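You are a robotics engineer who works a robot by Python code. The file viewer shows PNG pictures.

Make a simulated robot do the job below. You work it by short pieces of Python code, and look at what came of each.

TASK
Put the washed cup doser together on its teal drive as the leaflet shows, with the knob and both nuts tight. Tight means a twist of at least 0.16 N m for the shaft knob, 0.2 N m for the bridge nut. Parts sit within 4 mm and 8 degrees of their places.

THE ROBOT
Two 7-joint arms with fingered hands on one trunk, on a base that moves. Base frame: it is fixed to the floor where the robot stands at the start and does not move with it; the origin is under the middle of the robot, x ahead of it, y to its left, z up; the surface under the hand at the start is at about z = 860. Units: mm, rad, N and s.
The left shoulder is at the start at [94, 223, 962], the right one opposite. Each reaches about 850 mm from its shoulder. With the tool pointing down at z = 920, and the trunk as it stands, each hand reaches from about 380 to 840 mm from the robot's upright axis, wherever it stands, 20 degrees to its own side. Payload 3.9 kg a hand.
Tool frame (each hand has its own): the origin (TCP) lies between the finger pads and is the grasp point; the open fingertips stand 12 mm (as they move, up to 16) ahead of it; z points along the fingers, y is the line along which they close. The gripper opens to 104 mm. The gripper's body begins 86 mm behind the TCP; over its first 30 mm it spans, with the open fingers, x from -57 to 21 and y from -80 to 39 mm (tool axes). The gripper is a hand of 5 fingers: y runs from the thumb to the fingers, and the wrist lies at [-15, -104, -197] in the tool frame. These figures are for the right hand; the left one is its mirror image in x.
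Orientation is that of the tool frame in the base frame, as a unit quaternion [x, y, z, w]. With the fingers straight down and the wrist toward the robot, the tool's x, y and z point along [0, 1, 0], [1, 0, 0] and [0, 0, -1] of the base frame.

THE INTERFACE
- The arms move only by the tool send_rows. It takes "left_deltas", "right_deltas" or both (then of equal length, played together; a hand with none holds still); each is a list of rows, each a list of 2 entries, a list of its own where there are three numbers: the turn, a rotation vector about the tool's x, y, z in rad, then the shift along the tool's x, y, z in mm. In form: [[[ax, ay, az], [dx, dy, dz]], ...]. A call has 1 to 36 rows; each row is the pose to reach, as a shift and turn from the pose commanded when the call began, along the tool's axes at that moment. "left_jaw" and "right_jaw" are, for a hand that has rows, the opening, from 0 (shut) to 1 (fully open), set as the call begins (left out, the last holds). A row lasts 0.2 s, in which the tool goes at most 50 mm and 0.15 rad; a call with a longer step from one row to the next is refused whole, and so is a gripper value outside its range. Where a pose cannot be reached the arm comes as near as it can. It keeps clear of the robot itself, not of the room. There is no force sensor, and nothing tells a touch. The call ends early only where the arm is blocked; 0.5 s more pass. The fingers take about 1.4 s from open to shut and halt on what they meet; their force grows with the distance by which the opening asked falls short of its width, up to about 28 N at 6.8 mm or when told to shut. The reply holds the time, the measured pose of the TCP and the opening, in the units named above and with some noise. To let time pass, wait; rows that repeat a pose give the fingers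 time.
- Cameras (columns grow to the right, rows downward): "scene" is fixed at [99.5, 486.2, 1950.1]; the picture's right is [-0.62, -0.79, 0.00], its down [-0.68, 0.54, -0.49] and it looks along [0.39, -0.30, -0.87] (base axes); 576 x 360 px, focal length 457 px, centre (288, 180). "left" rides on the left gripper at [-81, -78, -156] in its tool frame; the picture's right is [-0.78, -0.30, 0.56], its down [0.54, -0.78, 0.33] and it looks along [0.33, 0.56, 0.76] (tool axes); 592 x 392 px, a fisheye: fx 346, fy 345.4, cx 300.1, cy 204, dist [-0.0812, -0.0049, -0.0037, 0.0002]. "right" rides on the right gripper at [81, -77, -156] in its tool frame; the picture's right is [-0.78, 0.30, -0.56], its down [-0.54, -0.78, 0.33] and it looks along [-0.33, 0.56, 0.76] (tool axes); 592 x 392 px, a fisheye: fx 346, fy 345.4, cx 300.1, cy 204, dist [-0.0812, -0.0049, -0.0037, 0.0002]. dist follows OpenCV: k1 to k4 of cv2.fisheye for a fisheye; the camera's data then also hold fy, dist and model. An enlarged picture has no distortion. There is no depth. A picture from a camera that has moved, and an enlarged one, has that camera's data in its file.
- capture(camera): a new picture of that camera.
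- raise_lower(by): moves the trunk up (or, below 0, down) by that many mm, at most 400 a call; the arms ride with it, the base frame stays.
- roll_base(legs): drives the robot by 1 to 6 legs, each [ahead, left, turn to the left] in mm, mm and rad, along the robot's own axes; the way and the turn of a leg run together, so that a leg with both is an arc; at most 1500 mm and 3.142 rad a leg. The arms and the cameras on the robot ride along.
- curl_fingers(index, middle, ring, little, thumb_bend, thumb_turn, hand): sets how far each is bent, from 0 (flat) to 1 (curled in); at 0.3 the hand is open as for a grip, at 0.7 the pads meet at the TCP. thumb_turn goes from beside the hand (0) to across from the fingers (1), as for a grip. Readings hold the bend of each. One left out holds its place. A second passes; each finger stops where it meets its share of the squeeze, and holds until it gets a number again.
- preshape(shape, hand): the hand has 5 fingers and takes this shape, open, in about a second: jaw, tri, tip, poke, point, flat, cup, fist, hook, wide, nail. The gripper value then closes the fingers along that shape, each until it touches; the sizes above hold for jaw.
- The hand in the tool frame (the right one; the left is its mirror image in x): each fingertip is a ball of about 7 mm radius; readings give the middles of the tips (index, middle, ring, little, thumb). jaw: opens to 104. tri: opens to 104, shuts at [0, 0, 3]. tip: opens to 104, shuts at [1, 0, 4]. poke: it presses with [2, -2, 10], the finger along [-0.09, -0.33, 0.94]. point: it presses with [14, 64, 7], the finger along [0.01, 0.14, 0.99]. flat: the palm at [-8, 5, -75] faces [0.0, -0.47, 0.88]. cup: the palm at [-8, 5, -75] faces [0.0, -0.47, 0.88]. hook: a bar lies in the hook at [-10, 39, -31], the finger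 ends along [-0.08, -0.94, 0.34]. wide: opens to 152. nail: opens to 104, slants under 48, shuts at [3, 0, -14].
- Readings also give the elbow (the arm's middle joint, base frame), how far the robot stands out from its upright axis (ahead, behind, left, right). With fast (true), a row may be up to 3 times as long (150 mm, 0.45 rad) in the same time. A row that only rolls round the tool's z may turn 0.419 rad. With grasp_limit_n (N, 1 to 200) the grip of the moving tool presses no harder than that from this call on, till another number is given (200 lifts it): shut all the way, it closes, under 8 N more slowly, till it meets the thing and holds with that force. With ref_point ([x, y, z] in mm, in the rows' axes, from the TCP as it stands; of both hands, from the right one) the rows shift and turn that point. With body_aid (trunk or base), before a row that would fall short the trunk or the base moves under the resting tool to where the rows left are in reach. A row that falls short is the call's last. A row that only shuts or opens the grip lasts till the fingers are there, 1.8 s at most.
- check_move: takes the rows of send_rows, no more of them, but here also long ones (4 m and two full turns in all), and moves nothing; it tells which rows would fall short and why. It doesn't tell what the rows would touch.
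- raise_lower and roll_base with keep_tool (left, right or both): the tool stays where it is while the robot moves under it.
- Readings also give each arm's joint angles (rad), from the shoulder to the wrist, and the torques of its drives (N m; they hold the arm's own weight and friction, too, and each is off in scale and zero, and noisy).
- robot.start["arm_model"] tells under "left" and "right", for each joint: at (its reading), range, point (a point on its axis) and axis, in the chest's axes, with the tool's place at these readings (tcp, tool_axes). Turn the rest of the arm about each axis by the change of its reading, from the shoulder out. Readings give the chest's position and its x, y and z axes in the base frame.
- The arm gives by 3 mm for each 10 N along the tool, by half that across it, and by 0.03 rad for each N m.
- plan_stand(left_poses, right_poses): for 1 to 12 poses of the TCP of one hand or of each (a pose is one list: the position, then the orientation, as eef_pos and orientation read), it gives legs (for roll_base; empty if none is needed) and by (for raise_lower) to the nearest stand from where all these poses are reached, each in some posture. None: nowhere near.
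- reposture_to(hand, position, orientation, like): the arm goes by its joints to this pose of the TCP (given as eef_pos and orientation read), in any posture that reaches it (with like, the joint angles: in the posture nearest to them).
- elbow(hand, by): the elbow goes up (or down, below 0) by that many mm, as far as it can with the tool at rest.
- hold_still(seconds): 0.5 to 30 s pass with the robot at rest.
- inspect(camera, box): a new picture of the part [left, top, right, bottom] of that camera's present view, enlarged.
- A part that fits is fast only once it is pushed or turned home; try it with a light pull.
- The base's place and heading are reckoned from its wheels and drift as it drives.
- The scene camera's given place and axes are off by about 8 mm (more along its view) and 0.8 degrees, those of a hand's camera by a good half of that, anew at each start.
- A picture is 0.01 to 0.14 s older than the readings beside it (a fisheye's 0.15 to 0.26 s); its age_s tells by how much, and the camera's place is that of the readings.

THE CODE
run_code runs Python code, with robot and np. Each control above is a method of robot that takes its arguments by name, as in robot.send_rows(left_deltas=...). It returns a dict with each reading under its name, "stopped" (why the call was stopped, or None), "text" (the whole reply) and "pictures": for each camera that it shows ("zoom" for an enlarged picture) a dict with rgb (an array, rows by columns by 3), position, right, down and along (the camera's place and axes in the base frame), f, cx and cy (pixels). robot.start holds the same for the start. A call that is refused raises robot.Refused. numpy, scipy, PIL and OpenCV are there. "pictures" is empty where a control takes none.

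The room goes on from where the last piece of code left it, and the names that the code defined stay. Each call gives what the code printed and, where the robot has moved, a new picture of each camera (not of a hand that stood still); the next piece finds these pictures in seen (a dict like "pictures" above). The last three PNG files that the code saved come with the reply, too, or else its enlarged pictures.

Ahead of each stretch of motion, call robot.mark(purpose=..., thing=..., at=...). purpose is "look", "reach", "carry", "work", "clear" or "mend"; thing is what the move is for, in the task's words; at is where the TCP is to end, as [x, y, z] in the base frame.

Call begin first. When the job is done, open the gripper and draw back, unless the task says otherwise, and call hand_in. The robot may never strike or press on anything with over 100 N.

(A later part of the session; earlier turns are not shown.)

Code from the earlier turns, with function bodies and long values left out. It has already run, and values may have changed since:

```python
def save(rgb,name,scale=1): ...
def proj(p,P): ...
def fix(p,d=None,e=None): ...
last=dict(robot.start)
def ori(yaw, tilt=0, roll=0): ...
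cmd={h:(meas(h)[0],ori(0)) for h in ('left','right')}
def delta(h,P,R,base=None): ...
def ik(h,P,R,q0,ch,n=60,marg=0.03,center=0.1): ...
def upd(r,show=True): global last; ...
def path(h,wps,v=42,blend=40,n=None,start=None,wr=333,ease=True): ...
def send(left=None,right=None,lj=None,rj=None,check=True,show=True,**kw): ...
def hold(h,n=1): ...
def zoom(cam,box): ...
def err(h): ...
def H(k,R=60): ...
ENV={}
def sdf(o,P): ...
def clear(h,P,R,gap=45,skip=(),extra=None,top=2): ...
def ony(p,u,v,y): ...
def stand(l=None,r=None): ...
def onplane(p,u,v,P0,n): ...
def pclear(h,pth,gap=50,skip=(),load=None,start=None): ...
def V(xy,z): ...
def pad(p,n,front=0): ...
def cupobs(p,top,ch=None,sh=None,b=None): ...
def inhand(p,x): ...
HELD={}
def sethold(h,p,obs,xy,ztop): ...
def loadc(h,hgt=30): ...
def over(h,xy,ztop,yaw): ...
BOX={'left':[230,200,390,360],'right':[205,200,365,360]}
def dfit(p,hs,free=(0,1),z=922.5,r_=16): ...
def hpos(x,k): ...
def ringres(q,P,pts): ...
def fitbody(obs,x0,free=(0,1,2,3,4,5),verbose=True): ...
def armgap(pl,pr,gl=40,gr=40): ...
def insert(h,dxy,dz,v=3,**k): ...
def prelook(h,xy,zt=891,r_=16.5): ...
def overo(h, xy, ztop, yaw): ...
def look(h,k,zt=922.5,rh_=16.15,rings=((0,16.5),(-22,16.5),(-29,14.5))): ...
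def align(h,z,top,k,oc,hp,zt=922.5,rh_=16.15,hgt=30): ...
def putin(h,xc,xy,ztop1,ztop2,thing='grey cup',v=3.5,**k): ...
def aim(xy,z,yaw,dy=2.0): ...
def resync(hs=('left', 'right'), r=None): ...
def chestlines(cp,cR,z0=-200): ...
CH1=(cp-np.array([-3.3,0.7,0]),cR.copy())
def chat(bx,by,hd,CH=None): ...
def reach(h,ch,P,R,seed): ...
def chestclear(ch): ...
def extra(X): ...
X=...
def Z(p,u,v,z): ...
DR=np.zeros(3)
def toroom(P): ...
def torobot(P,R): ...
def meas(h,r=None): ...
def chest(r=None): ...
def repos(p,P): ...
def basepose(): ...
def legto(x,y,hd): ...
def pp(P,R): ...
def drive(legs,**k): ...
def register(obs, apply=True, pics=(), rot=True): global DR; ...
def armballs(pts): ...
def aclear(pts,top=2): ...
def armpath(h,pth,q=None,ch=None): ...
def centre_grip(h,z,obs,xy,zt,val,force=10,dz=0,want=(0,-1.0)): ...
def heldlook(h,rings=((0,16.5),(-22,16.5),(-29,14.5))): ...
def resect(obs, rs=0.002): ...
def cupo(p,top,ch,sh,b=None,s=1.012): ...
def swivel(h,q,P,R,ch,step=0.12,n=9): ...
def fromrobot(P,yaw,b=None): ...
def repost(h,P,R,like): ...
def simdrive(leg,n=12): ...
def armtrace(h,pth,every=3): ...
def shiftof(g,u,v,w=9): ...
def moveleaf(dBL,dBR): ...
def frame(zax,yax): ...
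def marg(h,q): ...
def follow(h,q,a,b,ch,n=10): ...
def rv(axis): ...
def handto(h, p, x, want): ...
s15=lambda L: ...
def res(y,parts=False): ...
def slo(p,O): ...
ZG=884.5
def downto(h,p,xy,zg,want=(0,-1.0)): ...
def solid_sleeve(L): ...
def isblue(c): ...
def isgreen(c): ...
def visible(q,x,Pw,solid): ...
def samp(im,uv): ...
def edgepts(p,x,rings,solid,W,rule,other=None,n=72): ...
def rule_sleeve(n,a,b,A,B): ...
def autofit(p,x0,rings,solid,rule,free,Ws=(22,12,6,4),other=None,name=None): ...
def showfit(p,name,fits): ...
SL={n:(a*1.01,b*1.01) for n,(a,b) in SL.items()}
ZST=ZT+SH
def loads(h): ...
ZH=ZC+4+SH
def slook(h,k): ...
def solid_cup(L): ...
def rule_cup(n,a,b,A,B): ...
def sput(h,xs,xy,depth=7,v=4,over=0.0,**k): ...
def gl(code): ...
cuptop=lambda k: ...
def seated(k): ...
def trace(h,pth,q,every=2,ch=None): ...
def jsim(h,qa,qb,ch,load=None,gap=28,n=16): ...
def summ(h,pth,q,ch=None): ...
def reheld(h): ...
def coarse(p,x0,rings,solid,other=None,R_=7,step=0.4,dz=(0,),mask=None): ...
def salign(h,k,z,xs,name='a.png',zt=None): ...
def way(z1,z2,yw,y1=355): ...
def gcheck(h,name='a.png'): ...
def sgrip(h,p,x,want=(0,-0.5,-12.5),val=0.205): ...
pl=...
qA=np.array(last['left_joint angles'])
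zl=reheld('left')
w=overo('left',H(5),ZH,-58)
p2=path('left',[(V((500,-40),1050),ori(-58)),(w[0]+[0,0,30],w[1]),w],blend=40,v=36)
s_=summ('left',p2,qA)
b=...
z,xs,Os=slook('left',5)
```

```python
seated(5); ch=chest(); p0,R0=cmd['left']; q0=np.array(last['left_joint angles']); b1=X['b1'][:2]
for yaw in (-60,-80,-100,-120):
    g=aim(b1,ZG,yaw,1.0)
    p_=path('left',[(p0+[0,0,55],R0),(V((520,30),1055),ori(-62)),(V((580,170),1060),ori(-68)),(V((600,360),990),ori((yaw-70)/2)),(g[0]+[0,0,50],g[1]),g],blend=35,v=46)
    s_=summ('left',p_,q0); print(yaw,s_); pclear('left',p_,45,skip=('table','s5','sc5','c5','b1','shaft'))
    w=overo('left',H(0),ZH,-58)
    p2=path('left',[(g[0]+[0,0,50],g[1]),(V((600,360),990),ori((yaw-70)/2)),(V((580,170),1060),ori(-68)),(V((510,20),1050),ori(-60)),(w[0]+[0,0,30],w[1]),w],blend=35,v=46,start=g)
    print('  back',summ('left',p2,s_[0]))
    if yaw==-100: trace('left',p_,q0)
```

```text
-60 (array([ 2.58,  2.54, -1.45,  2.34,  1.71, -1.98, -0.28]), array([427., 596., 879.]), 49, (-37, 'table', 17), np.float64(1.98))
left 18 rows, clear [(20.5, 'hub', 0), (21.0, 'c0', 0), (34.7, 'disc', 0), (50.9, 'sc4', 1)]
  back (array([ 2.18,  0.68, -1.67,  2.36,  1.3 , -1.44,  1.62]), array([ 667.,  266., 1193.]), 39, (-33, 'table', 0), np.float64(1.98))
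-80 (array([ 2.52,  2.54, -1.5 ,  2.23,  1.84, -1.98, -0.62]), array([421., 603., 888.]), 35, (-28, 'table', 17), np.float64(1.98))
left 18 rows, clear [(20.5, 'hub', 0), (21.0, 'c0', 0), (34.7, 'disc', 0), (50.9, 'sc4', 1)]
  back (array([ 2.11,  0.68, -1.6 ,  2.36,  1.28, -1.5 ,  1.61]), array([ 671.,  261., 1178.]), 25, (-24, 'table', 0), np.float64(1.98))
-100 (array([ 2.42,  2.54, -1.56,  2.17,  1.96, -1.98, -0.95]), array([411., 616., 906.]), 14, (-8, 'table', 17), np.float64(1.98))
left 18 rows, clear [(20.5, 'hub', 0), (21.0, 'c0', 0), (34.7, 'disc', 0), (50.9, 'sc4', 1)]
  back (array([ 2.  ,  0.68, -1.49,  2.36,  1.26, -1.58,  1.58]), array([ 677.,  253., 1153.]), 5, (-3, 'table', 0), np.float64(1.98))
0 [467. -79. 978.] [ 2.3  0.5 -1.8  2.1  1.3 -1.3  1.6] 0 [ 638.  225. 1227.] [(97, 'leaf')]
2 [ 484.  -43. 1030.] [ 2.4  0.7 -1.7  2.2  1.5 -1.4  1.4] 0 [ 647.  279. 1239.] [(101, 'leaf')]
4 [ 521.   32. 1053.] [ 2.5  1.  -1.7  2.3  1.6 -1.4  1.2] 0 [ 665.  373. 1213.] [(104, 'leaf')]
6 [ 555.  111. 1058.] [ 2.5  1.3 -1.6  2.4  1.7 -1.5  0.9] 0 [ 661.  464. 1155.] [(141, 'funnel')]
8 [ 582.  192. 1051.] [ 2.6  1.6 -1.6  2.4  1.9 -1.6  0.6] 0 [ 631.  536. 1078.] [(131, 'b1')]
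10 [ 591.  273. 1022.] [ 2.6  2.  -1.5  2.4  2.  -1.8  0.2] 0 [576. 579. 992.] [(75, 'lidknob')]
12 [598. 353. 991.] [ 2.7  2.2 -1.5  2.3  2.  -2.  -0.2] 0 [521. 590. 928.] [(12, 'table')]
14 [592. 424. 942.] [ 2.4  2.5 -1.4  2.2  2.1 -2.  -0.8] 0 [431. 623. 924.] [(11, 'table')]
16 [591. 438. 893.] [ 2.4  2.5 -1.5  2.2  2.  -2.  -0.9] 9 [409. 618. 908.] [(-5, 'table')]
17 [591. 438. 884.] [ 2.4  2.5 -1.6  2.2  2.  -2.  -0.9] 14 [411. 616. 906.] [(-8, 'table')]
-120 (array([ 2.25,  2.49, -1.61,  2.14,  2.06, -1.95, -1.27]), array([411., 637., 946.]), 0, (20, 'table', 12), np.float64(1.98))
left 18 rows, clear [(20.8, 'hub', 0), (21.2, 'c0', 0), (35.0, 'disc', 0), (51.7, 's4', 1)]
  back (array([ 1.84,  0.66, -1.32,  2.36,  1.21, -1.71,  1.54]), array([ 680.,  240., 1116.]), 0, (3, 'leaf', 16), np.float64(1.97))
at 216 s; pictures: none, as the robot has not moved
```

```python
print(CH1)
chR=chat(128,-185,25); print(chR[0],chestclear(chR))
def best(h,P,R,ch,seeds=None,show=3):
    seeds=seeds or ([[2.0,0.8,-1.5,1.9,1.4,-1.3,0.7],[1.6,0.5,-1.2,1.5,1.3,-1.0,1.0]])
    for sd in seeds:
        q,e,pts=ik(h,np.array(P,float),R,sd,ch,n=60)
        if e<2: break
    return q.round(2),round(e),pts[3].round(),aclear(pts,1)
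for yaw in (0,20,40): g=aim(b1,ZG,yaw,1); print('L b1',yaw,best('left',*g,chR),clear('left',*g,45,skip=('b1','table'),top=1))
for k in (0,1,2):
    for yaw in (-60,-30,0,15): g=aim(H(k),970,yaw,0); print('L k',k,yaw,best('left',*g,chR),clear('left',g[0]-[0,0,8],g[1],44,skip=(f'c{k}',),top=1))
for yaw in (75,85,95,105): g=aim(ENV['b4'][1],ZG,yaw,1); print('R b4',yaw,best('right',*g,chR),clear('right',*g,45,skip=('b4','table'),top=2),clear('right',g[0]+[0,0,28],g[1],45,skip=('b4','table'),top=1))
for yaw in (15,45,70): g=aim(X['b2'],ZG,yaw,1); print('R b2',yaw,best('right',*g,chR),clear('right',*g,45,skip=('b2','table'),top=1))
for k in (0,1,2):
    for yaw in (30,45,60,75): g=aim(H(k),970,yaw,0); print('R k',k,yaw,best('right',*g,chR),clear('right',g[0]-[0,0,8],g[1],44,skip=(f'c{k}',),top=1))
```

```text
(array([  14.4,    0.2, 1081.1]), array([[ 0.99,  0.  ,  0.14],
       [ 0.  ,  1.  ,  0.  ],
       [-0.14, -0.  ,  0.99]]))
[ 140.97 -178.73 1081.1 ] ([(23, 'table'), (79, 'drive'), (138, 'disc')], 59)
L b1 0 (array([ 1.58,  0.79, -1.27,  0.94,  1.59, -1.07, -0.36]), 0, array([ 208.,  340., 1051.]), [(143, 'lidknob')]) [(54.0, 'lid')]
L b1 20 (array([ 1.61,  0.84, -1.36,  1.12,  1.33, -1.02,  0.21]), 0, array([ 195.,  346., 1057.]), [(153, 'lidknob')]) [(61.4, 'lid')]
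L b1 40 (array([ 1.64,  0.82, -1.43,  1.19,  1.09, -1.12,  0.71]), 0, array([ 202.,  344., 1063.]), [(156, 'b1')]) [(70.6, 'lid')]
L k 0 -60 (array([ 1.74,  0.62, -1.3 ,  2.05,  1.75, -1.17, -0.03]), 0, array([ 259.,  314., 1091.]), [(87, 'studL')]) [(10.1, 'sc5')]
L k 0 -30 (array([ 1.86,  0.62, -1.4 ,  2.22,  1.42, -1.19,  0.71]), 0, array([ 256.,  313., 1124.]), [(94, 'studL')]) [(13.3, 'c1')]
L k 0 0 (array([ 2.05,  0.5 , -1.54,  2.28,  1.28, -1.39,  1.42]), 0, array([ 277.,  283., 1176.]), [(113, 'studL')]) [(14.0, 'shaft')]
L k 0 15 (array([ 2.15,  0.4 , -1.63,  2.26,  1.32, -1.48,  1.72]), 0, array([ 289.,  256., 1209.]), [(125, 'studL')]) [(7.5, 'shaft')]
L k 1 -60 (array([ 1.74,  0.81, -1.27,  2.21,  1.83, -1.17, -0.06]), 0, array([ 203.,  343., 1090.]), [(98, 'studL')]) [(11.5, 'shaft')]
L k 1 -30 (array([ 1.87,  0.82, -1.36,  2.38,  1.49, -1.19,  0.68]), 0, array([ 199.,  342., 1118.]), [(111, 'studL')]) [(12.5, 'c0')]
L k 1 0 (array([ 2.06,  0.68, -1.51,  2.45,  1.33, -1.41,  1.4 ]), 0, array([ 228.,  317., 1170.]), [(128, 'studL')]) [(2.0, 'postL')]
L k 1 15 (array([ 2.17,  0.57, -1.6 ,  2.45,  1.35, -1.5 ,  1.73]), 0, array([ 246.,  292., 1205.]), [(137, 'studL')]) [(-1.5, 'postL')]
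L k 2 -60 (array([ 1.78,  0.85, -1.26,  2.41,  1.81, -1.13,  0.12]), 0, array([ 191.,  347., 1100.]), [(118, 'studL')]) [(4.1, 'shaft')]
L k 2 -30 (array([ 1.56,  0.66, -0.95,  2.48,  1.48, -1.55,  0.8 ]), 18, array([ 245.,  322., 1050.]), [(136, 'studL')]) [(5.6, 'shaft')]
L k 2 0 (array([ 1.72,  0.45, -1.07,  2.48,  1.37, -1.87,  1.47]), 31, array([ 302.,  282., 1089.]), [(131, 'studL')]) [(11.5, 'shaft')]
L k 2 15 (array([ 1.94,  0.4 , -1.26,  2.48,  1.44, -1.86,  1.85]), 26, array([ 307.,  265., 1152.]), [(145, 'studL')]) [(11.8, 'c1')]
R b4 75 (array([ 1.58,  0.47, -1.25,  0.92,  1.62, -1.14, -0.51]), 0, array([ 597., -360., 1044.]), [(31, 'leaf')]) [(-2.0, 'leaf'), (19.8, 'strutR')] [(-15.7, 'leaf')]
R b4 85 (array([ 1.58,  0.41, -1.19,  0.76,  1.69, -1.24, -0.78]), 0, array([ 596., -339., 1045.]), [(38, 'leaf')]) [(9.9, 'leaf'), (35.4, 'foot')] [(-3.8, 'leaf')]
R b4 95 (array([ 1.61,  0.32, -1.15,  0.55,  1.74, -1.36, -1.06]), 0, array([ 593., -308., 1053.]), [(33, 'wall')]) [(24.1, 'leaf'), (30.6, 'foot')] [(10.4, 'leaf')]
R b4 105 (array([ 1.74,  0.03, -1.  ,  0.06,  1.64, -1.52, -1.54]), 70, array([ 565., -222., 1098.]), [(-26, 'leaf')]) [(18.2, 'wall'), (26.3, 'foot')] [(18.2, 'wall')]
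R b2 15 (array([ 1.72,  1.14, -1.56,  2.37,  0.95, -1.48,  1.43]), 0, array([ 533., -563., 1077.]), [(109, 'studR')]) [(48.5, 'red')]
R b2 45 (array([ 1.6 ,  1.29, -1.43,  2.3 ,  1.15, -1.12,  0.75]), 0, array([ 501., -600., 1066.]), [(150, 'table')]) [(42.3, 'leaf')]
R b2 70 (array([ 1.56,  1.31, -1.38,  2.16,  1.52, -0.99,  0.07]), 0, array([ 495., -605., 1064.]), [(148, 'table')]) [(35.8, 'leaf')]
R k 0 30 (array([ 2.19,  0.34, -1.65,  2.23,  1.35, -1.51,  1.83]), 0, array([ 563., -328., 1221.]), [(105, 'studR')]) [(6.4, 'shaft')]
R k 0 45 (array([ 2.09,  0.44, -1.58,  2.26,  1.29, -1.42,  1.54]), 0, array([ 579., -355., 1189.]), [(98, 'studR')]) [(11.3, 'shaft')]
R k 0 60 (array([ 1.98,  0.52, -1.5 ,  2.26,  1.29, -1.32,  1.21]), 0, array([ 588., -378., 1158.]), [(96, 'studR')]) [(13.4, 'sc5')]
R k 0 75 (array([ 1.89,  0.58, -1.43,  2.22,  1.37, -1.22,  0.86]), 0, array([ 593., -395., 1132.]), [(100, 'studR')]) [(9.4, 'sc5')]
R k 1 30 (array([ 2.25,  0.13, -1.64,  2.16,  1.41, -1.51,  1.96]), 0, array([ 536., -269., 1243.]), [(122, 'studR')]) [(13.3, 'c2')]
R k 1 45 (array([ 2.15,  0.23, -1.59,  2.21,  1.32, -1.44,  1.7 ]), 0, array([ 559., -293., 1214.]), [(109, 'studR')]) [(10.4, 'postL')]
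R k 1 60 (array([ 2.05,  0.32, -1.52,  2.23,  1.29, -1.34,  1.39]), 0, array([ 577., -316., 1183.]), [(100, 'studR')]) [(3.0, 'postL')]
R k 1 75 (array([ 1.95,  0.39, -1.46,  2.21,  1.32, -1.24,  1.05]), 0, array([ 588., -335., 1153.]), [(97, 'studR')]) [(0.6, 'postL')]
R k 2 30 (array([ 2.34,  0.05, -1.59,  2.27,  1.52, -1.52,  2.15]), 0, array([ 509., -252., 1271.]), [(136, 'studR')]) [(12.5, 'c1')]
R k 2 45 (array([ 2.25,  0.15, -1.55,  2.33,  1.4 , -1.46,  1.9 ]), 0, array([ 536., -274., 1245.]), [(120, 'studR')]) [(11.7, 'c1')]
R k 2 60 (array([ 2.14,  0.25, -1.51,  2.37,  1.33, -1.37,  1.61]), 0, array([ 561., -298., 1213.]), [(106, 'studR')]) [(13.4, 'sc3')]
R k 2 75 (array([ 2.03,  0.33, -1.45,  2.36,  1.33, -1.28,  1.28]), 0, array([ 579., -320., 1180.]), [(96, 'studR')]) [(9.4, 'sc3')]
at 216 s; pictures: none, as the robot has not moved
```

```python
p0,R0=cmd['left']; DL=fromrobot([430,225,1072],-5); DRr=fromrobot([430,-265,1040],20)
pl=hold('left',3)+path('left',[(p0+[0,0,55],R0),(V((520,-20),1060),ori(-58)),DL],blend=35,v=42)
pr=path('right',[DRr],n=len(pl))
print(summ('left',pl,last['left_joint angles']),summ('right',pr,last['right_joint angles']))
pclear('left',pl,44,skip=('s5','sc5','c5')); pclear('right',pr,44)
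robot.mark(purpose='clear',thing='blue sleeve',at=DL[0].tolist())
r=send(left=pl,right=pr,lj=0.44)
leg=legto(128,-185,25); print(leg); simdrive(leg)
```

```text
(array([ 2.44,  1.07, -1.72,  2.13,  1.6 , -1.44,  0.98]), array([ 670.,  405., 1189.]), 0, (86, 'studL', 0), np.float64(1.44)) (array([ 2.08,  1.26, -1.39,  2.12,  1.61, -1.41,  0.56]), array([-158., -210., 1118.]), 0, (263, 'table', 0), np.float64(1.41))
left 12 rows, clear [(14.6, 'shaft', 0), (17.2, 'hub', 0), (18.1, 'c0', 0), (60.3, 'leaf', 11)]
right 12 rows, clear [(145.4, 'postR', 1), (145.5, 'studR', 0), (160.0, 'drive', 11), (168.0, 'table', 11)]
clock 219.7 stopped None base [166.2, 240.9, -0.906] chest [172.8, 233.5, 1081.0]
left [ 606.04   37.82 1072.9 ] err [1.65 0.31 0.9 ] [ 0.11  0.03 -0.21] gap 46.0 q [ 2.44  1.07 -1.72  2.13  1.6  -1.44  0.98]
right [ 216.75 -262.58 1040.2 ] err [ 0.49 -1.    0.2 ] [ 0.05 -0.1  -0.04] gap 44.4 q [ 2.04  1.27 -1.37  2.12  1.6  -1.4   0.55]
[71.3911594258589, -456.004222828396, 1.350579790466423]
end [ 128. -185.    0.] [((23, np.float64(0.0)), ('chest', 'table')), ((59, np.float64(0.0)), ('lefthand', 'leaf')), ((68, np.float64(1.0)), ('righthand', 'leaf')), ((82, np.float64(0.0)), ('lefthand', 'strutR')), ((83, np.float64(1.0)), ('chest', 'drive')), ((107, np.float64(0.0)), ('leftarm', 'leaf'))]
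at 220 s; pictures: scene, right, left
```

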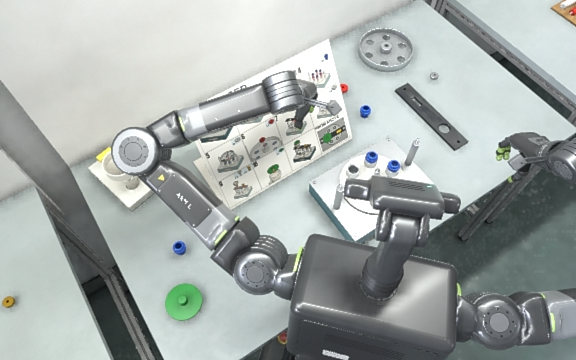

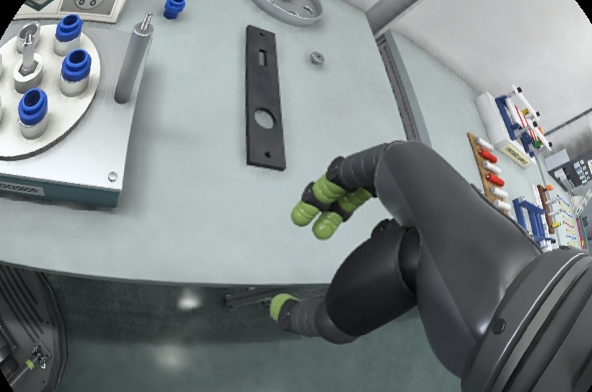

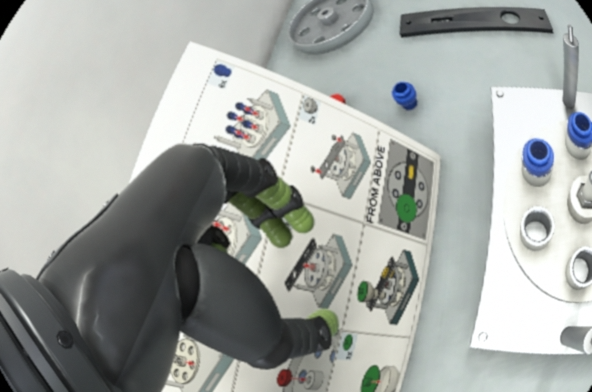

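```python
zz=zoom('right',[0,0,150,150]); save(zz['rgb'],'a.png',scale=1.5)
robot.mark(purpose='reach',thing='blue sleeves',at=[620.8,-218.8,885])
r=drive([leg])
```

```text
clock 223.5 stopped None base [130.6, -190.1, 0.411] chest [140.5, -183.5, 1080.4]
left [ 434.08  188.74 1071.  ] err [ 2.13  3.12 -1.  ] [ 0.07  0.09 -0.25] gap 46.0 q [ 2.44  1.07 -1.72  2.13  1.6  -1.44  0.98]
right [ 625.95 -265.05 1040.1 ] err [1.94 0.12 0.1 ] [0.   0.   0.19] gap 44.4 q [ 2.04  1.27 -1.37  2.12  1.61 -1.4   0.55]
[ 124.55 -189.92   23.08]
at 224 s; pictures: scene, right, left, a.png
```

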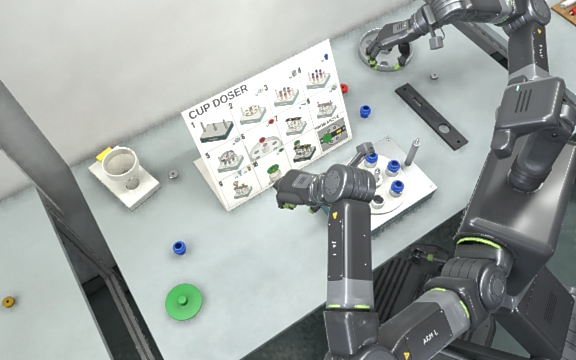

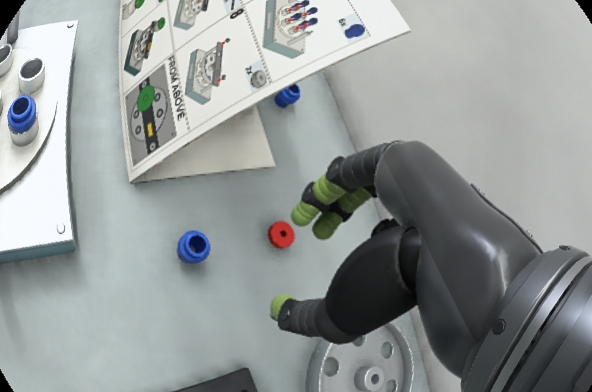

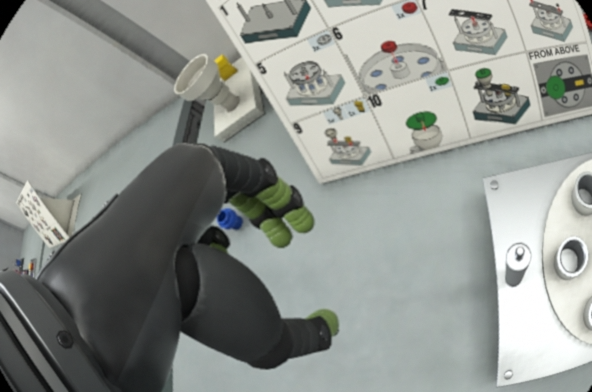

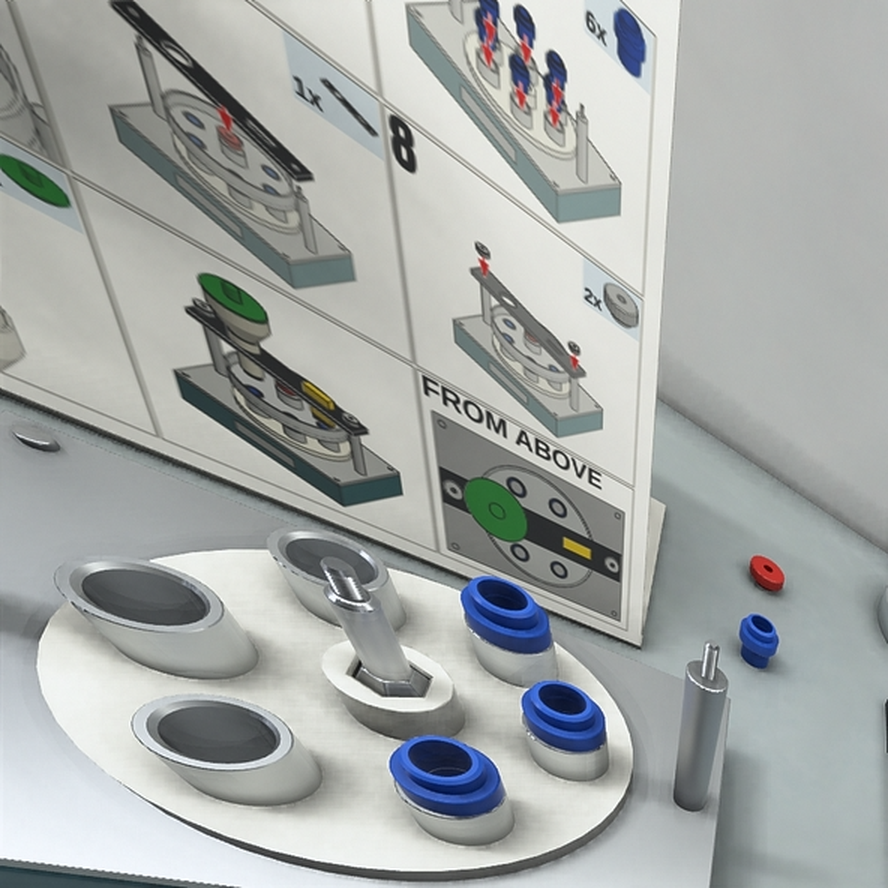

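```python
za=zoom('right',[20,190,220,290]); save(za['rgb'],'a.png')
zb=zoom('right',[250,210,420,392]); save(zb['rgb'],'b.png')
zc=zoom('left',[440,160,592,392]); save(zc['rgb'],'c.png')
for p,ns in ((za,('sFR','b2')),(zb,('red','panhub')),(zc,('sFL','sNL','studL'))):
    print([(n,proj(fix(p),X[n]).round()) for n in ns],p['rgb'].shape)
```

```text
[('sFR', array([199., 255.])), ('b2', array([542., 275.]))] (592, 592, 3)
[('red', array([129.,  65.])), ('panhub', array([403., 519.]))] (592, 592, 3)
[('sFL', array([216.,  34.])), ('sNL', array([263., 226.])), ('studL', array([250.,  94.]))] (592, 592, 3)
at 224 s; pictures: a.png, b.png, c.png
```

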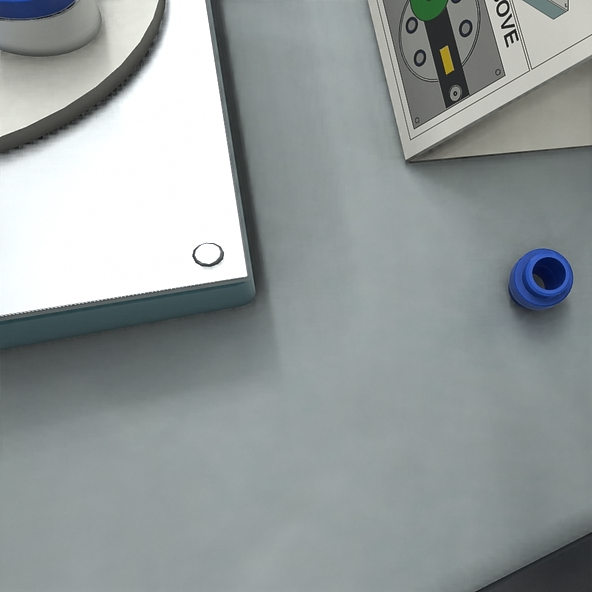

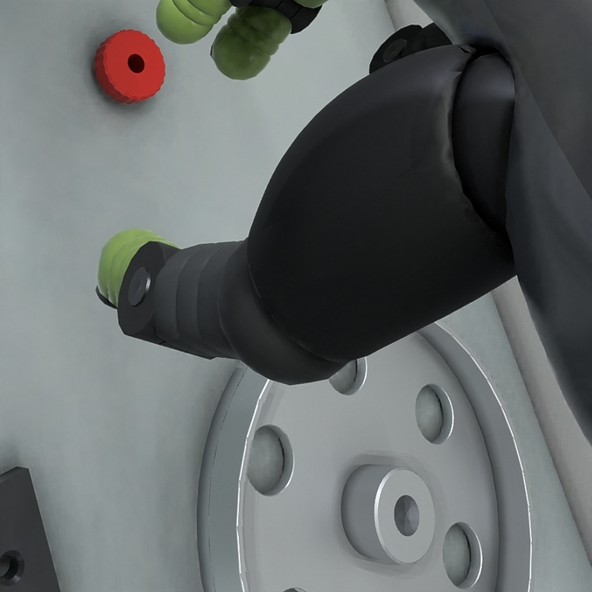

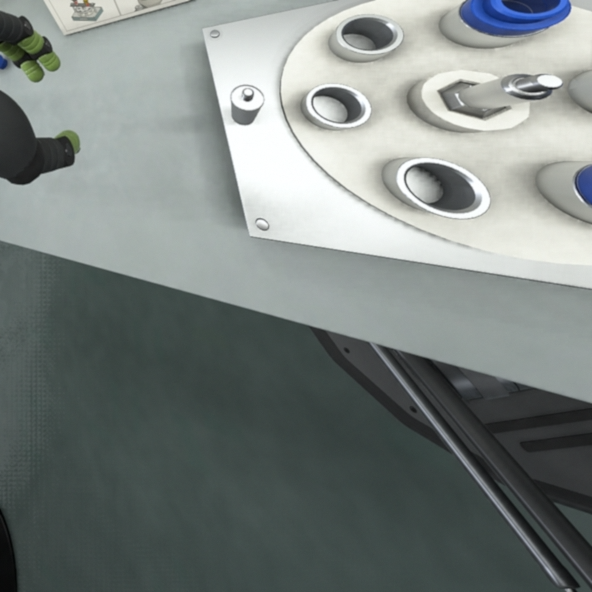

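```python
register([(za,X['sFR'],208,254),(za,X['b2'],548,274),(zb,X['red'],136,63),(zb,X['panhub'],407,515),(zc,X['sFL'],215,33),(zc,X['sNL'],262,223),(zc,X['studL'],248,92)])
print(DR,basepose())
b2=X['b2'][:2]
gl_=aim(b1,ZG,10,1.0); gr_=aim(b2,ZG,40,1.0)
pl=path('left',[(V((545,390),985),ori(12)),(gl_[0]+[0,0,28],gl_[1])],blend=45,v=46)
pr=path('right',[(gr_[0]+[0,-5,70],gr_[1]),(gr_[0]+[0,0,28],gr_[1])],blend=30,n=len(pl))
print(summ('left',pl,last['left_joint angles']),summ('right',pr,last['right_joint angles']))
pclear('left',pl,46,skip=('b1',)); pclear('right',pr,46,skip=('b2',))
```

```text
shift at marks [-2.41  0.02] turn -0.1 res [[0.1, -0.1], [0.4, -0.6], [1.0, -0.5], [-0.1, -0.3], [-0.7, 0.2], [0.0, 0.3], [-0.7, 1.0]]
[-6.68  2.23 -0.57] [ 122.03 -189.16   22.98]
(array([ 1.88,  0.85, -1.79,  1.01,  1.77, -0.91, -0.1 ]), array([ 199.,  340., 1111.]), 0, (174, 'lidknob', 10), np.float64(1.42)) (array([ 1.8 ,  1.2 , -1.55,  2.25,  1.2 , -1.18,  0.84]), array([ 498., -594., 1088.]), 0, (159, 'table', 0), np.float64(1.4))
left 11 rows, clear [(40.5, 'table', 10), (68.4, 'lid', 10), (93.4, 'lidknob', 10), (108.8, 'studL', 0)]
right 11 rows, clear [(40.5, 'table', 10), (42.2, 'leaf', 9), (63.6, 'foot', 10), (73.9, 'red', 8)]
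at 224 s; pictures: none, as the robot has not moved
```

```python
robot.mark(purpose='reach',thing='blue sleeves',at=gr_[0].tolist())
r=send(left=pl,right=pr,lj=0.47,rj=0.47)
def hovfit(h,xy,name):
    p=zoom(h,BOX[h]); x,O=autofit(p,[*xy,ZST,0,0,0],SL,solid_sleeve,rule_sleeve,(0,1,2),Ws=(35,22,12,6,4)); showfit(p,name,[(x,O,SL,(0,255,255))]); print(h,'in hand',inhand(p,x)[0]); return p,x
zl,xl=hovfit('left',b1,'l.png'); zr,xr=hovfit('right',b2,'r.png')
```

```text
clock 226.2 stopped None base [130.6, -190.1, 0.411] chest [141.2, -184.6, 1080.6]
left [593.53 441.28 912.3 ] err [ 1.63  2.36 -0.2 ] [ 0.01 -0.16 -0.18] gap 49.1 q [ 1.86  0.85 -1.76  1.01  1.76 -0.92 -0.11]
right [ 624.25 -219.36  913.3 ] err [ 2.71 -1.23  0.8 ] [0.2  0.16 0.14] gap 47.9 q [ 1.79  1.21 -1.54  2.25  1.21 -1.17  0.83]
fit [591.35 438.32 897.06   0.     0.  ] {'bore': (72, -0.0, 0.2), 'cham': (21, 1.0, 0.7), 'base': (27, 1.9, 0.5), 'ctop': (51, 0.0, 1.0), 'cbot': (23, -0.9, 1.0), 'bot': (31, -0.3, 0.4)}
left in hand [-1.49 -2.91 14.55]
fit [ 621.1  -219.81  895.3     0.      0.  ] {'bore': (72, 0.1, 0.3), 'cham': (23, 0.9, 0.8), 'base': (20, 1.0, 0.4), 'ctop': (44, -0.0, 1.2), 'cbot': (21, -0.9, 0.6), 'bot': (23, -0.1, 0.4)}
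right in hand [ 2.31 -2.81 17.3 ]
at 226 s; pictures: scene, right, left, l.png, r.png
```

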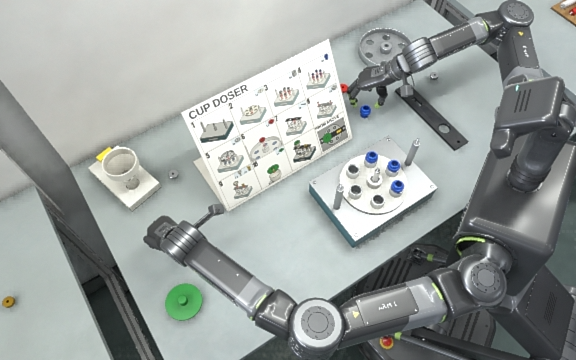

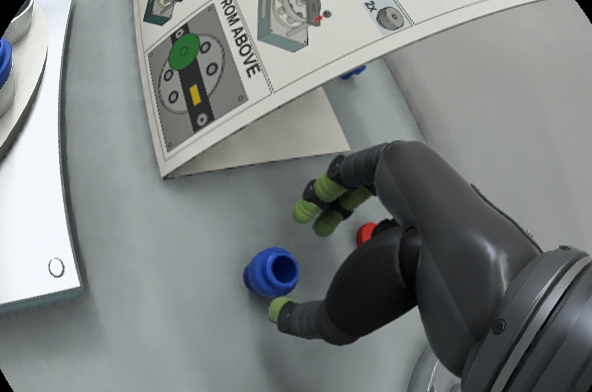

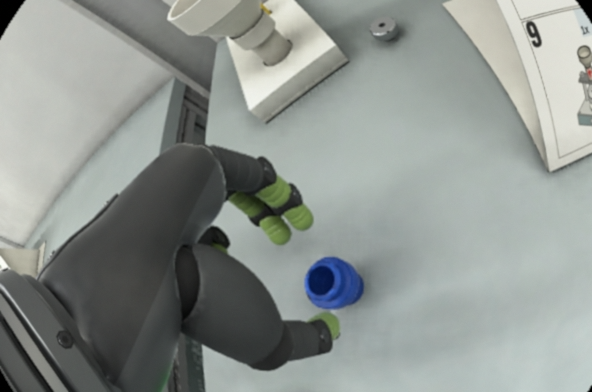

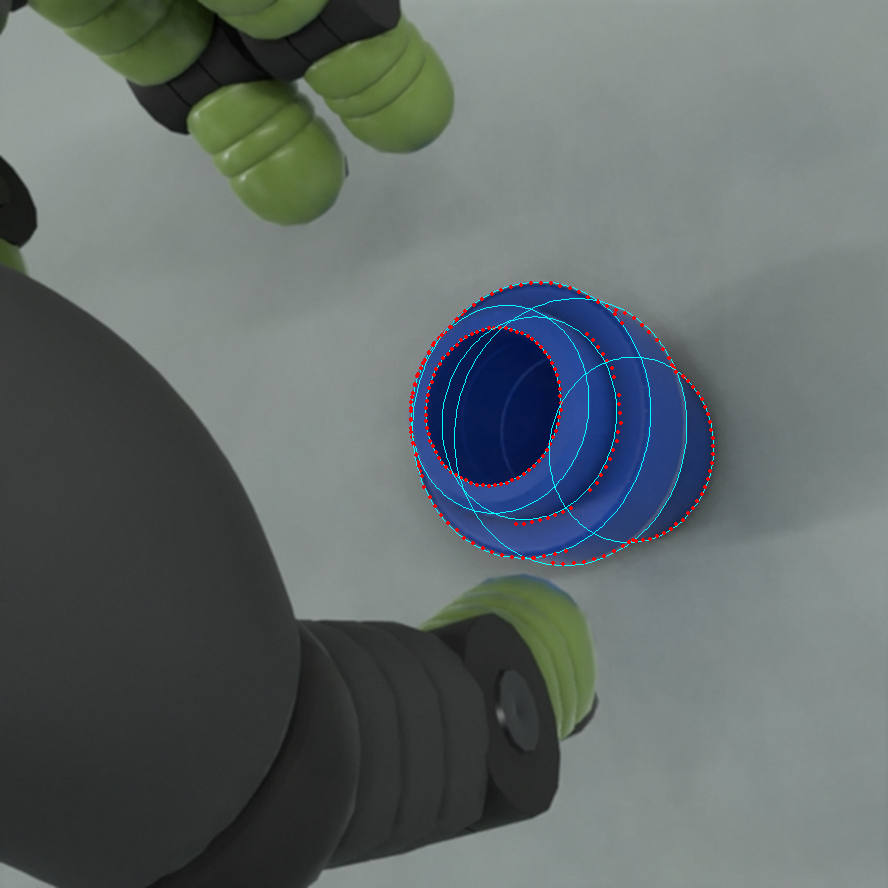

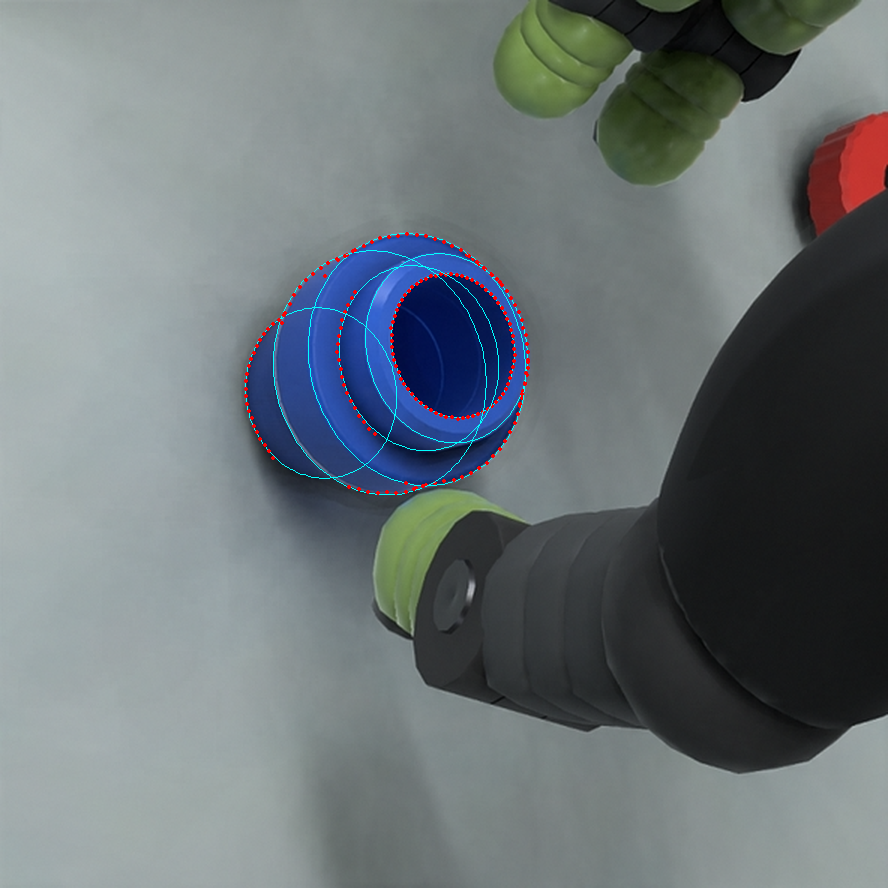

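```python
def sdown(h,p,x,want=(0,-0.7,-12.0)):
    d=p['Rt'].apply(inhand(p,x)[0]-want); p0,R=cmd[h]; return path(h,[(p0+d*[1,1,0.3],R),(p0+d,R)],blend=6,v=14)
r=send(left=sdown('left',zl,xl),right=sdown('right',zr,xr),show=False)
zl,xl=gcheck('left','l.png'); zr,xr=gcheck('right','r.png')
W_={}
for h,p,x in (('left',zl,xl),('right',zr,xr)):
    d=p['Rt'].apply(inhand(p,x)[0]-[0,-0.7,-12.3]); print(h,d); assert np.linalg.norm(d)<5
    W_[h]=[(cmd[h][0]+(d*0.7 if np.linalg.norm(d)>1.5 else 0),cmd[h][1])]*4
r=send(left=W_['left'],right=W_['right'],lj=0.205,rj=0.205,grasp_limit_n=14,check=False)
for h in ('left','right'):
    HELD[h]=(np.array([0,0.5,-12.5]),np.array([0,0,-1.])); save(reheld(h)['rgb'],h[0]+'.png')
```

```text
fit [590.99 437.83 896.15   0.     0.  ] {'bore': (72, 0.2, 0.2), 'cham': (23, 1.1, 0.5), 'base': (30, 1.8, 0.6), 'ctop': (39, -0.5, 1.0), 'cbot': (14, -1.5, 1.0), 'bot': (31, -0.4, 0.5)}
in hand [ -0.33  -3.42 -11.24]
fit [ 621.14 -220.18  895.63    0.      0.  ] {'bore': (72, 0.3, 0.4), 'cham': (26, 1.1, 0.4), 'base': (19, 1.2, 0.3), 'ctop': (34, -0.3, 1.1), 'cbot': (19, -1.0, 0.9), 'bot': (23, -0.4, 0.7)}
in hand [ -2.15  -0.2  -11.81]
left [-2.62 -0.79 -1.07]
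right [ 1.77 -1.32 -0.49]
clock 228.6 stopped None base [130.6, -190.1, 0.411] chest [141.3, -184.6, 1080.5]
left [592.7  438.99 885.6 ] err [4.52 2.45 0.4 ] [ 0.01 -0.16 -0.18] gap 27.0 q [ 1.81  0.86 -1.76  1.03  1.74 -0.87 -0.09]
right [ 621.96 -218.04  883.7 ] err [2.32 0.5  0.83] [0.2  0.16 0.14] gap 29.1 q [ 1.72  1.21 -1.57  2.26  1.11 -1.12  0.86]
fit [593.29 438.83 896.62   2.3    1.4 ] {'bore': (72, 0.0, 0.3), 'cham': (19, -0.0, 1.9), 'base': (28, 1.2, 0.6), 'ctop': (27, -0.6, 0.9), 'cbot': (13, -1.5, 1.0), 'bot': (23, 0.2, 0.3)}
left (array([  0.59,   1.66, -12.85]), array([-0.04,  0.02, -1.  ]))
fit [ 621.55 -218.57  895.19    0.78   -0.41] {'bore': (72, -0.0, 0.2), 'cham': (18, 0.8, 1.0), 'base': (22, 0.8, 0.6), 'ctop': (24, -0.6, 1.1), 'cbot': (13, -1.1, 1.3), 'bot': (23, 0.2, 0.5)}
right (array([  0.85,  -0.34, -12.19]), array([-0.  , -0.01, -1.  ]))
at 229 s; pictures: scene, right, left, l.png, r.png
```

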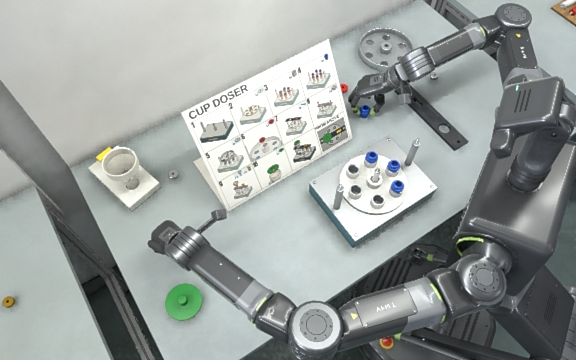

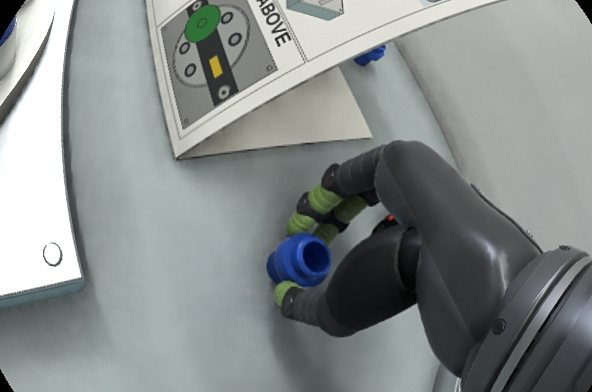

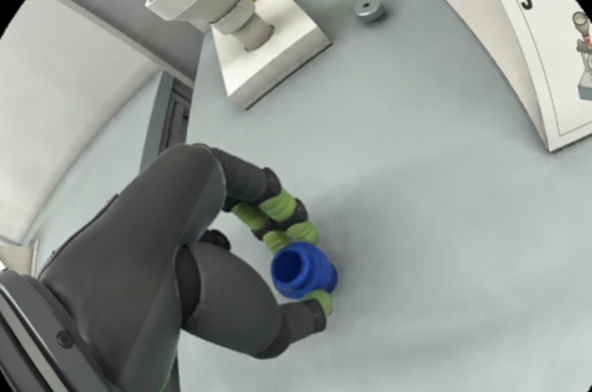

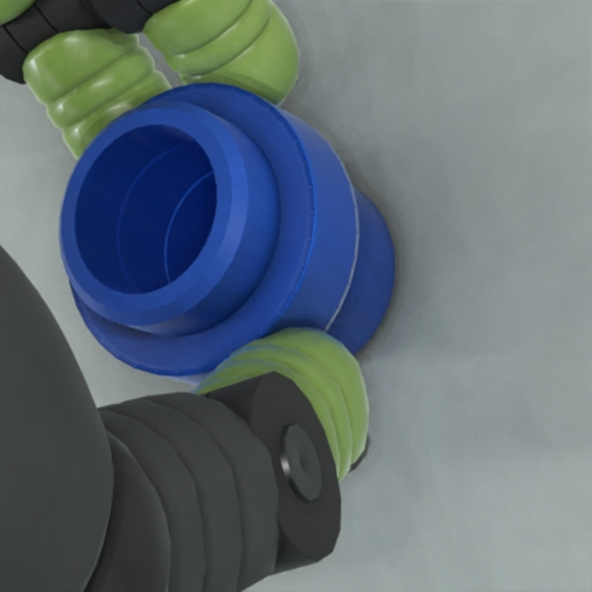

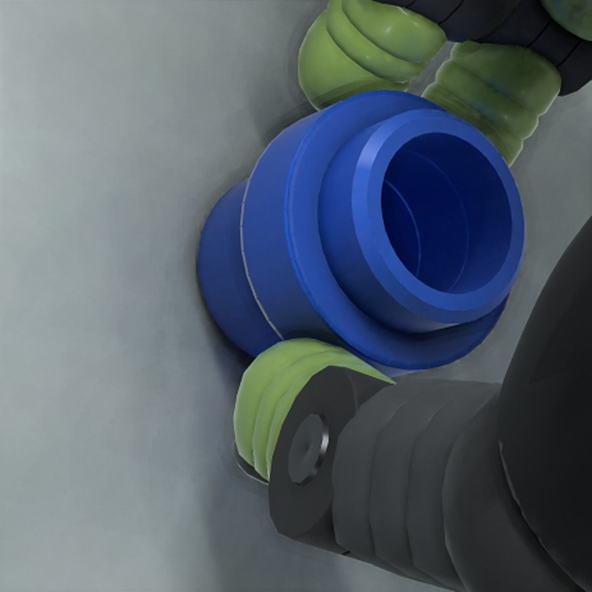

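```python
del ENV['b1'],ENV['b2']
w=overo('right',H(2),ZH,55); p0,R0=cmd['right']
pr=path('right',[(p0+[-5,0,70],R0),(V((500,-115),1045),ori(48)),(V((385,-25),1040),ori(54)),(w[0]+[0,0,25],w[1]),w],blend=35,v=42)
p0,R0=cmd['left']
pl=path('left',[(p0+[0,0,70],R0),(V((490,270),1055),ori(-20))],blend=40,n=len(pr))
pclear('right',pr,28,skip=('table','c2'),load=loads('right')); pclear('left',pl,28,skip=('table',),load=loads('left')); armgap(pl,pr)
print(summ('left',pl,last['left_joint angles']),summ('right',pr,last['right_joint angles']))
robot.mark(purpose='carry',thing='blue sleeves',at=w[0].tolist())
r=send(left=pl,right=pr)
z,xs,Os=slook('right',2); xs,xk,b=salign('right',2,z,xs)
```

```text
right 14 rows, clear [(19.2, 'shaft', 10), (23.3, 'sc3', 13), (23.7, 'c1', 13), (23.8, 'disc', 13)]
left 14 rows, clear [(62.6, 'lid', 0), (91.6, 'lidknob', 0), (115.5, 'leaf', 7), (137.4, 'foot', 0)]
hands apart (216, 11) 14
(array([ 2.16,  1.08, -1.62,  1.64,  1.92, -1.26, -0.16]), array([ 114.,  353., 1150.]), 0, (157, 'lidknob', 0), np.float64(1.26)) (array([ 2.1 ,  0.2 , -1.48,  2.3 ,  1.34, -1.45,  1.62]), array([ 550., -300., 1202.]), 0, (107, 'studR', 13), np.float64(1.49))
clock 232.7 stopped None base [130.6, -190.1, 0.411] chest [140.0, -184.7, 1083.5]
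left [ 493.02  270.87 1054.5 ] err [ 3.02  0.87 -0.5 ] [-0.09 -0.07 -0.36] gap 27.1 q [ 2.17  1.07 -1.66  1.63  1.93 -1.25 -0.17]
right [368.28 -14.   972.1 ] err [ 1.58 -0.33  0.04] [ 0.3   0.11 -0.01] gap 26.0 q [ 2.11  0.23 -1.49  2.32  1.33 -1.43  1.62]
fit [369.31 -13.4  982.85  -1.62   1.22] {'bore': (70, -0.1, 0.3), 'cham': (17, 1.4, 0.7), 'base': (16, 0.6, 1.0), 'ctop': (18, -0.8, 1.2), 'cbot': (12, -1.1, 1.5), 'bot': (16, 0.3, 0.4)}
in hand (array([  0.78,   1.08, -10.35]), array([-0.  ,  0.02, -1.  ]))
fit [369.29 -13.4  982.88  -1.61   1.21] {'bore': (70, -0.1, 0.3), 'cham': (17, 1.4, 0.7), 'base': (16, 0.6, 0.9), 'ctop': (18, -0.8, 1.3), 'cbot': (12, -1.1, 1.5), 'bot': (16, 0.3, 0.4)}
coarse [3.12 0.2  0.6  0.  ]
fit [366.29 -12.69 944.8    0.     0.  ] {'out': (37, 0.1, 1.9), 'ch': (33, -0.6, 1.6), 'sh': (37, 0.3, 1.6)}
bottom [368.54 -14.4  947.45] cup [366.29 -12.69] corr [-2.26  1.71] gap 2.6 | cup by size [366.31 -12.68 944.75] corr [-2.23  1.71]
at 233 s; pictures: scene, right, left, a.png
```

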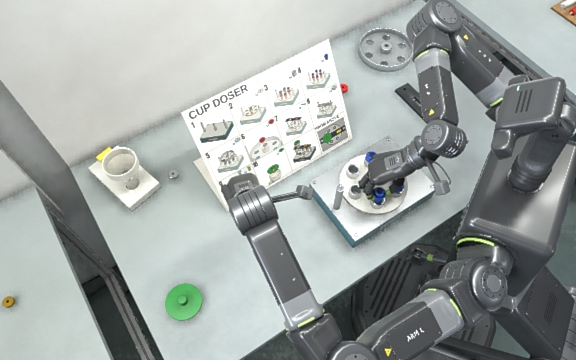

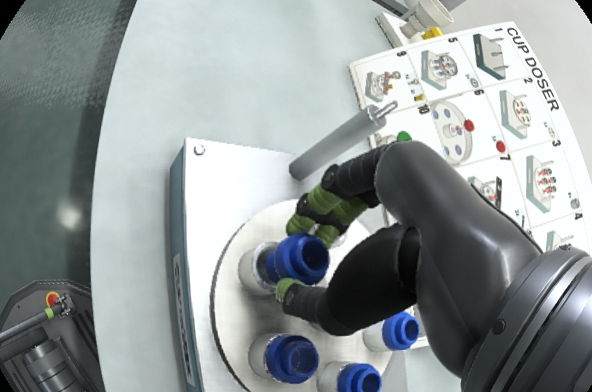

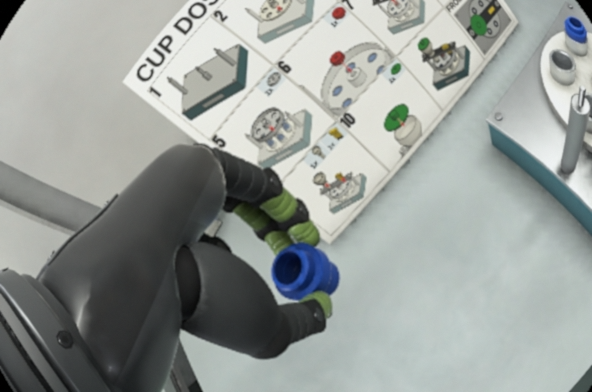

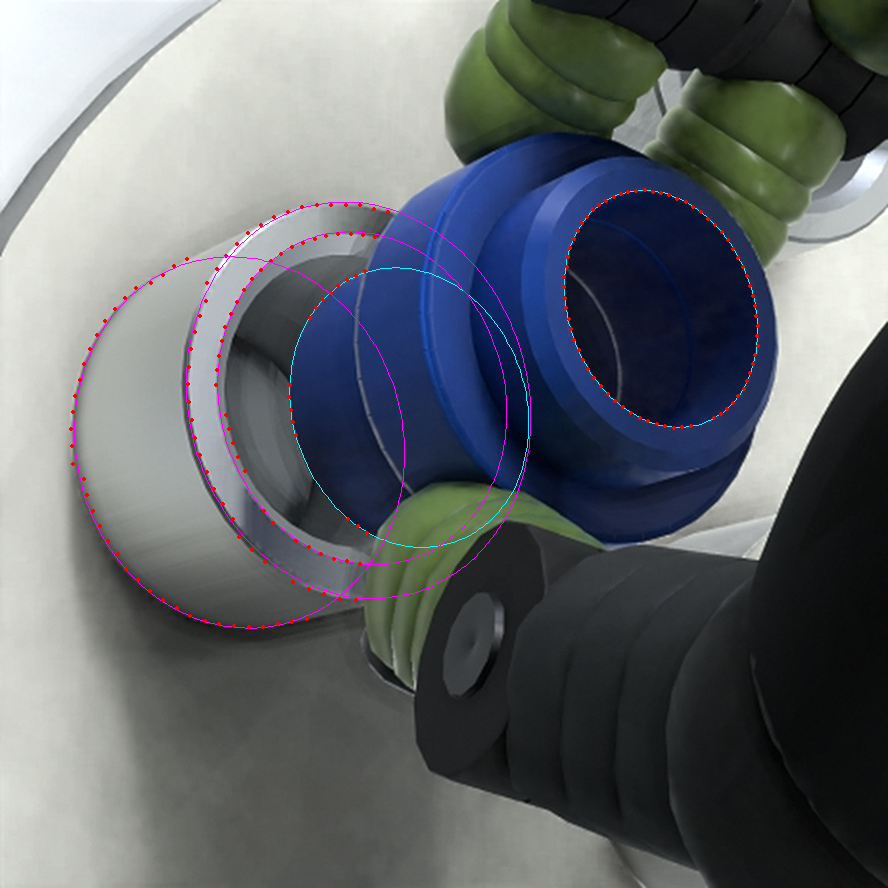

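```python
r=sput('right',xs,xk,depth=7,over=0.2)
z,xs,Os=slook('right',2); save(z['rgb'],'a.png')
seated(2); b4=ENV['b4'][1].copy(); p0,R0=cmd['right']; q0=np.array(last['right_joint angles'])
for yaw in (90,95,98):
    g=aim(b4,ZG,yaw,1.0)
    pr=hold('right',3)+path('right',[(p0+[0,0,60],R0),(V((490,-110),1050),ori(55)),(V((640,-290),1040),ori(65)),(V((830,-270),960),ori(82)),(V((835,-120),912),ori(yaw)),(g[0]+[0,0,27],g[1])],blend=35,v=48)
    print(yaw,summ('right',pr,q0)); pclear('right',pr[6:],46,skip=('b4','table'))
    print(robot.check_move(right_deltas=[delta('right',*x_) for x_ in pr+[g]])['text'][:200])
```

```text
clock 233.7 stopped None base [130.6, -190.1, 0.411] chest [139.8, -184.7, 1083.4]
left [ 493.03  271.07 1054.4 ] err [ 3.03  1.07 -0.6 ] [-0.03 -0.16 -0.36] gap 27.1 q [ 2.17  1.07 -1.66  1.63  1.93 -1.25 -0.17]
right [366.89 -13.39 964.4 ] err [ 3.12 -0.86  2.02] [ 0.12  0.14 -0.01] gap 25.9 q [ 2.1   0.21 -1.51  2.35  1.27 -1.43  1.67]
fit [366.84 -12.67 974.09   0.5    0.59] {'bore': (61, -0.1, 0.4), 'cham': (17, 1.2, 0.7), 'base': (14, 0.9, 0.8), 'ctop': (17, -0.6, 1.4), 'cbot': (12, -0.8, 0.5), 'bot': (6, 0.3, 1.5)}
in hand (array([ 0.36,  1.3 , -9.87]), array([-0.02,  0.02, -1.  ]))
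90 (array([ 1.72,  0.2 , -1.37,  0.36,  1.94, -1.32, -1.07]), array([ 572., -290., 1087.]), 0, (18, 'leaf', 23), np.float64(1.45))
right 18 rows, clear [(3.5, 'leaf', 17), (15.7, 's3', 0), (19.0, 'shaft', 0), (22.5, 'sc3', 0)]
every row is in reach
right fingertips at the last pose, as now bent (base frame): [[824.0, -20.0, 881.0], [843.0, -19.0, 881.0], [859.0, -43.0, 950.0], [871.0, -43.0, 955.0], [834.0, -58.0, 883.0]]
95 (array([ 1.75,  0.04, -1.35,  0.06,  1.97, -1.43, -1.31]), array([ 554., -241., 1098.]), 22, (-10, 'leaf', 23), np.float64(1.45))
right 18 rows, clear [(10.9, 'leaf', 17), (15.7, 's3', 0), (19.0, 'shaft', 0), (20.1, 'wall', 13)]
right hand would fall short: row 23, 24, 25 (row 23: the arm is stretched; short by 10.0 mm and 0.0 rad; the last pose is in reach with the trunk moved by -50.0 mm; with body_aid the robot looks for a
98 (array([ 1.71,  0.21, -1.36,  0.36,  1.97, -1.39, -1.19]), array([ 572., -292., 1085.]), 15, (13, 'wall', 20), np.float64(1.47))
right 18 rows, clear [(15.6, 'leaf', 17), (15.6, 'wall', 14), (15.7, 's3', 0), (19.0, 'shaft', 0)]
right hand would fall short: row 22, 23, 24, 25 (row 22: the arm is stretched; short by 23.0 mm and 0.0 rad; the last pose is in reach with the trunk moved by -50.0 mm; with body_aid the robot looks f
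at 234 s; pictures: scene, right, a.png
```

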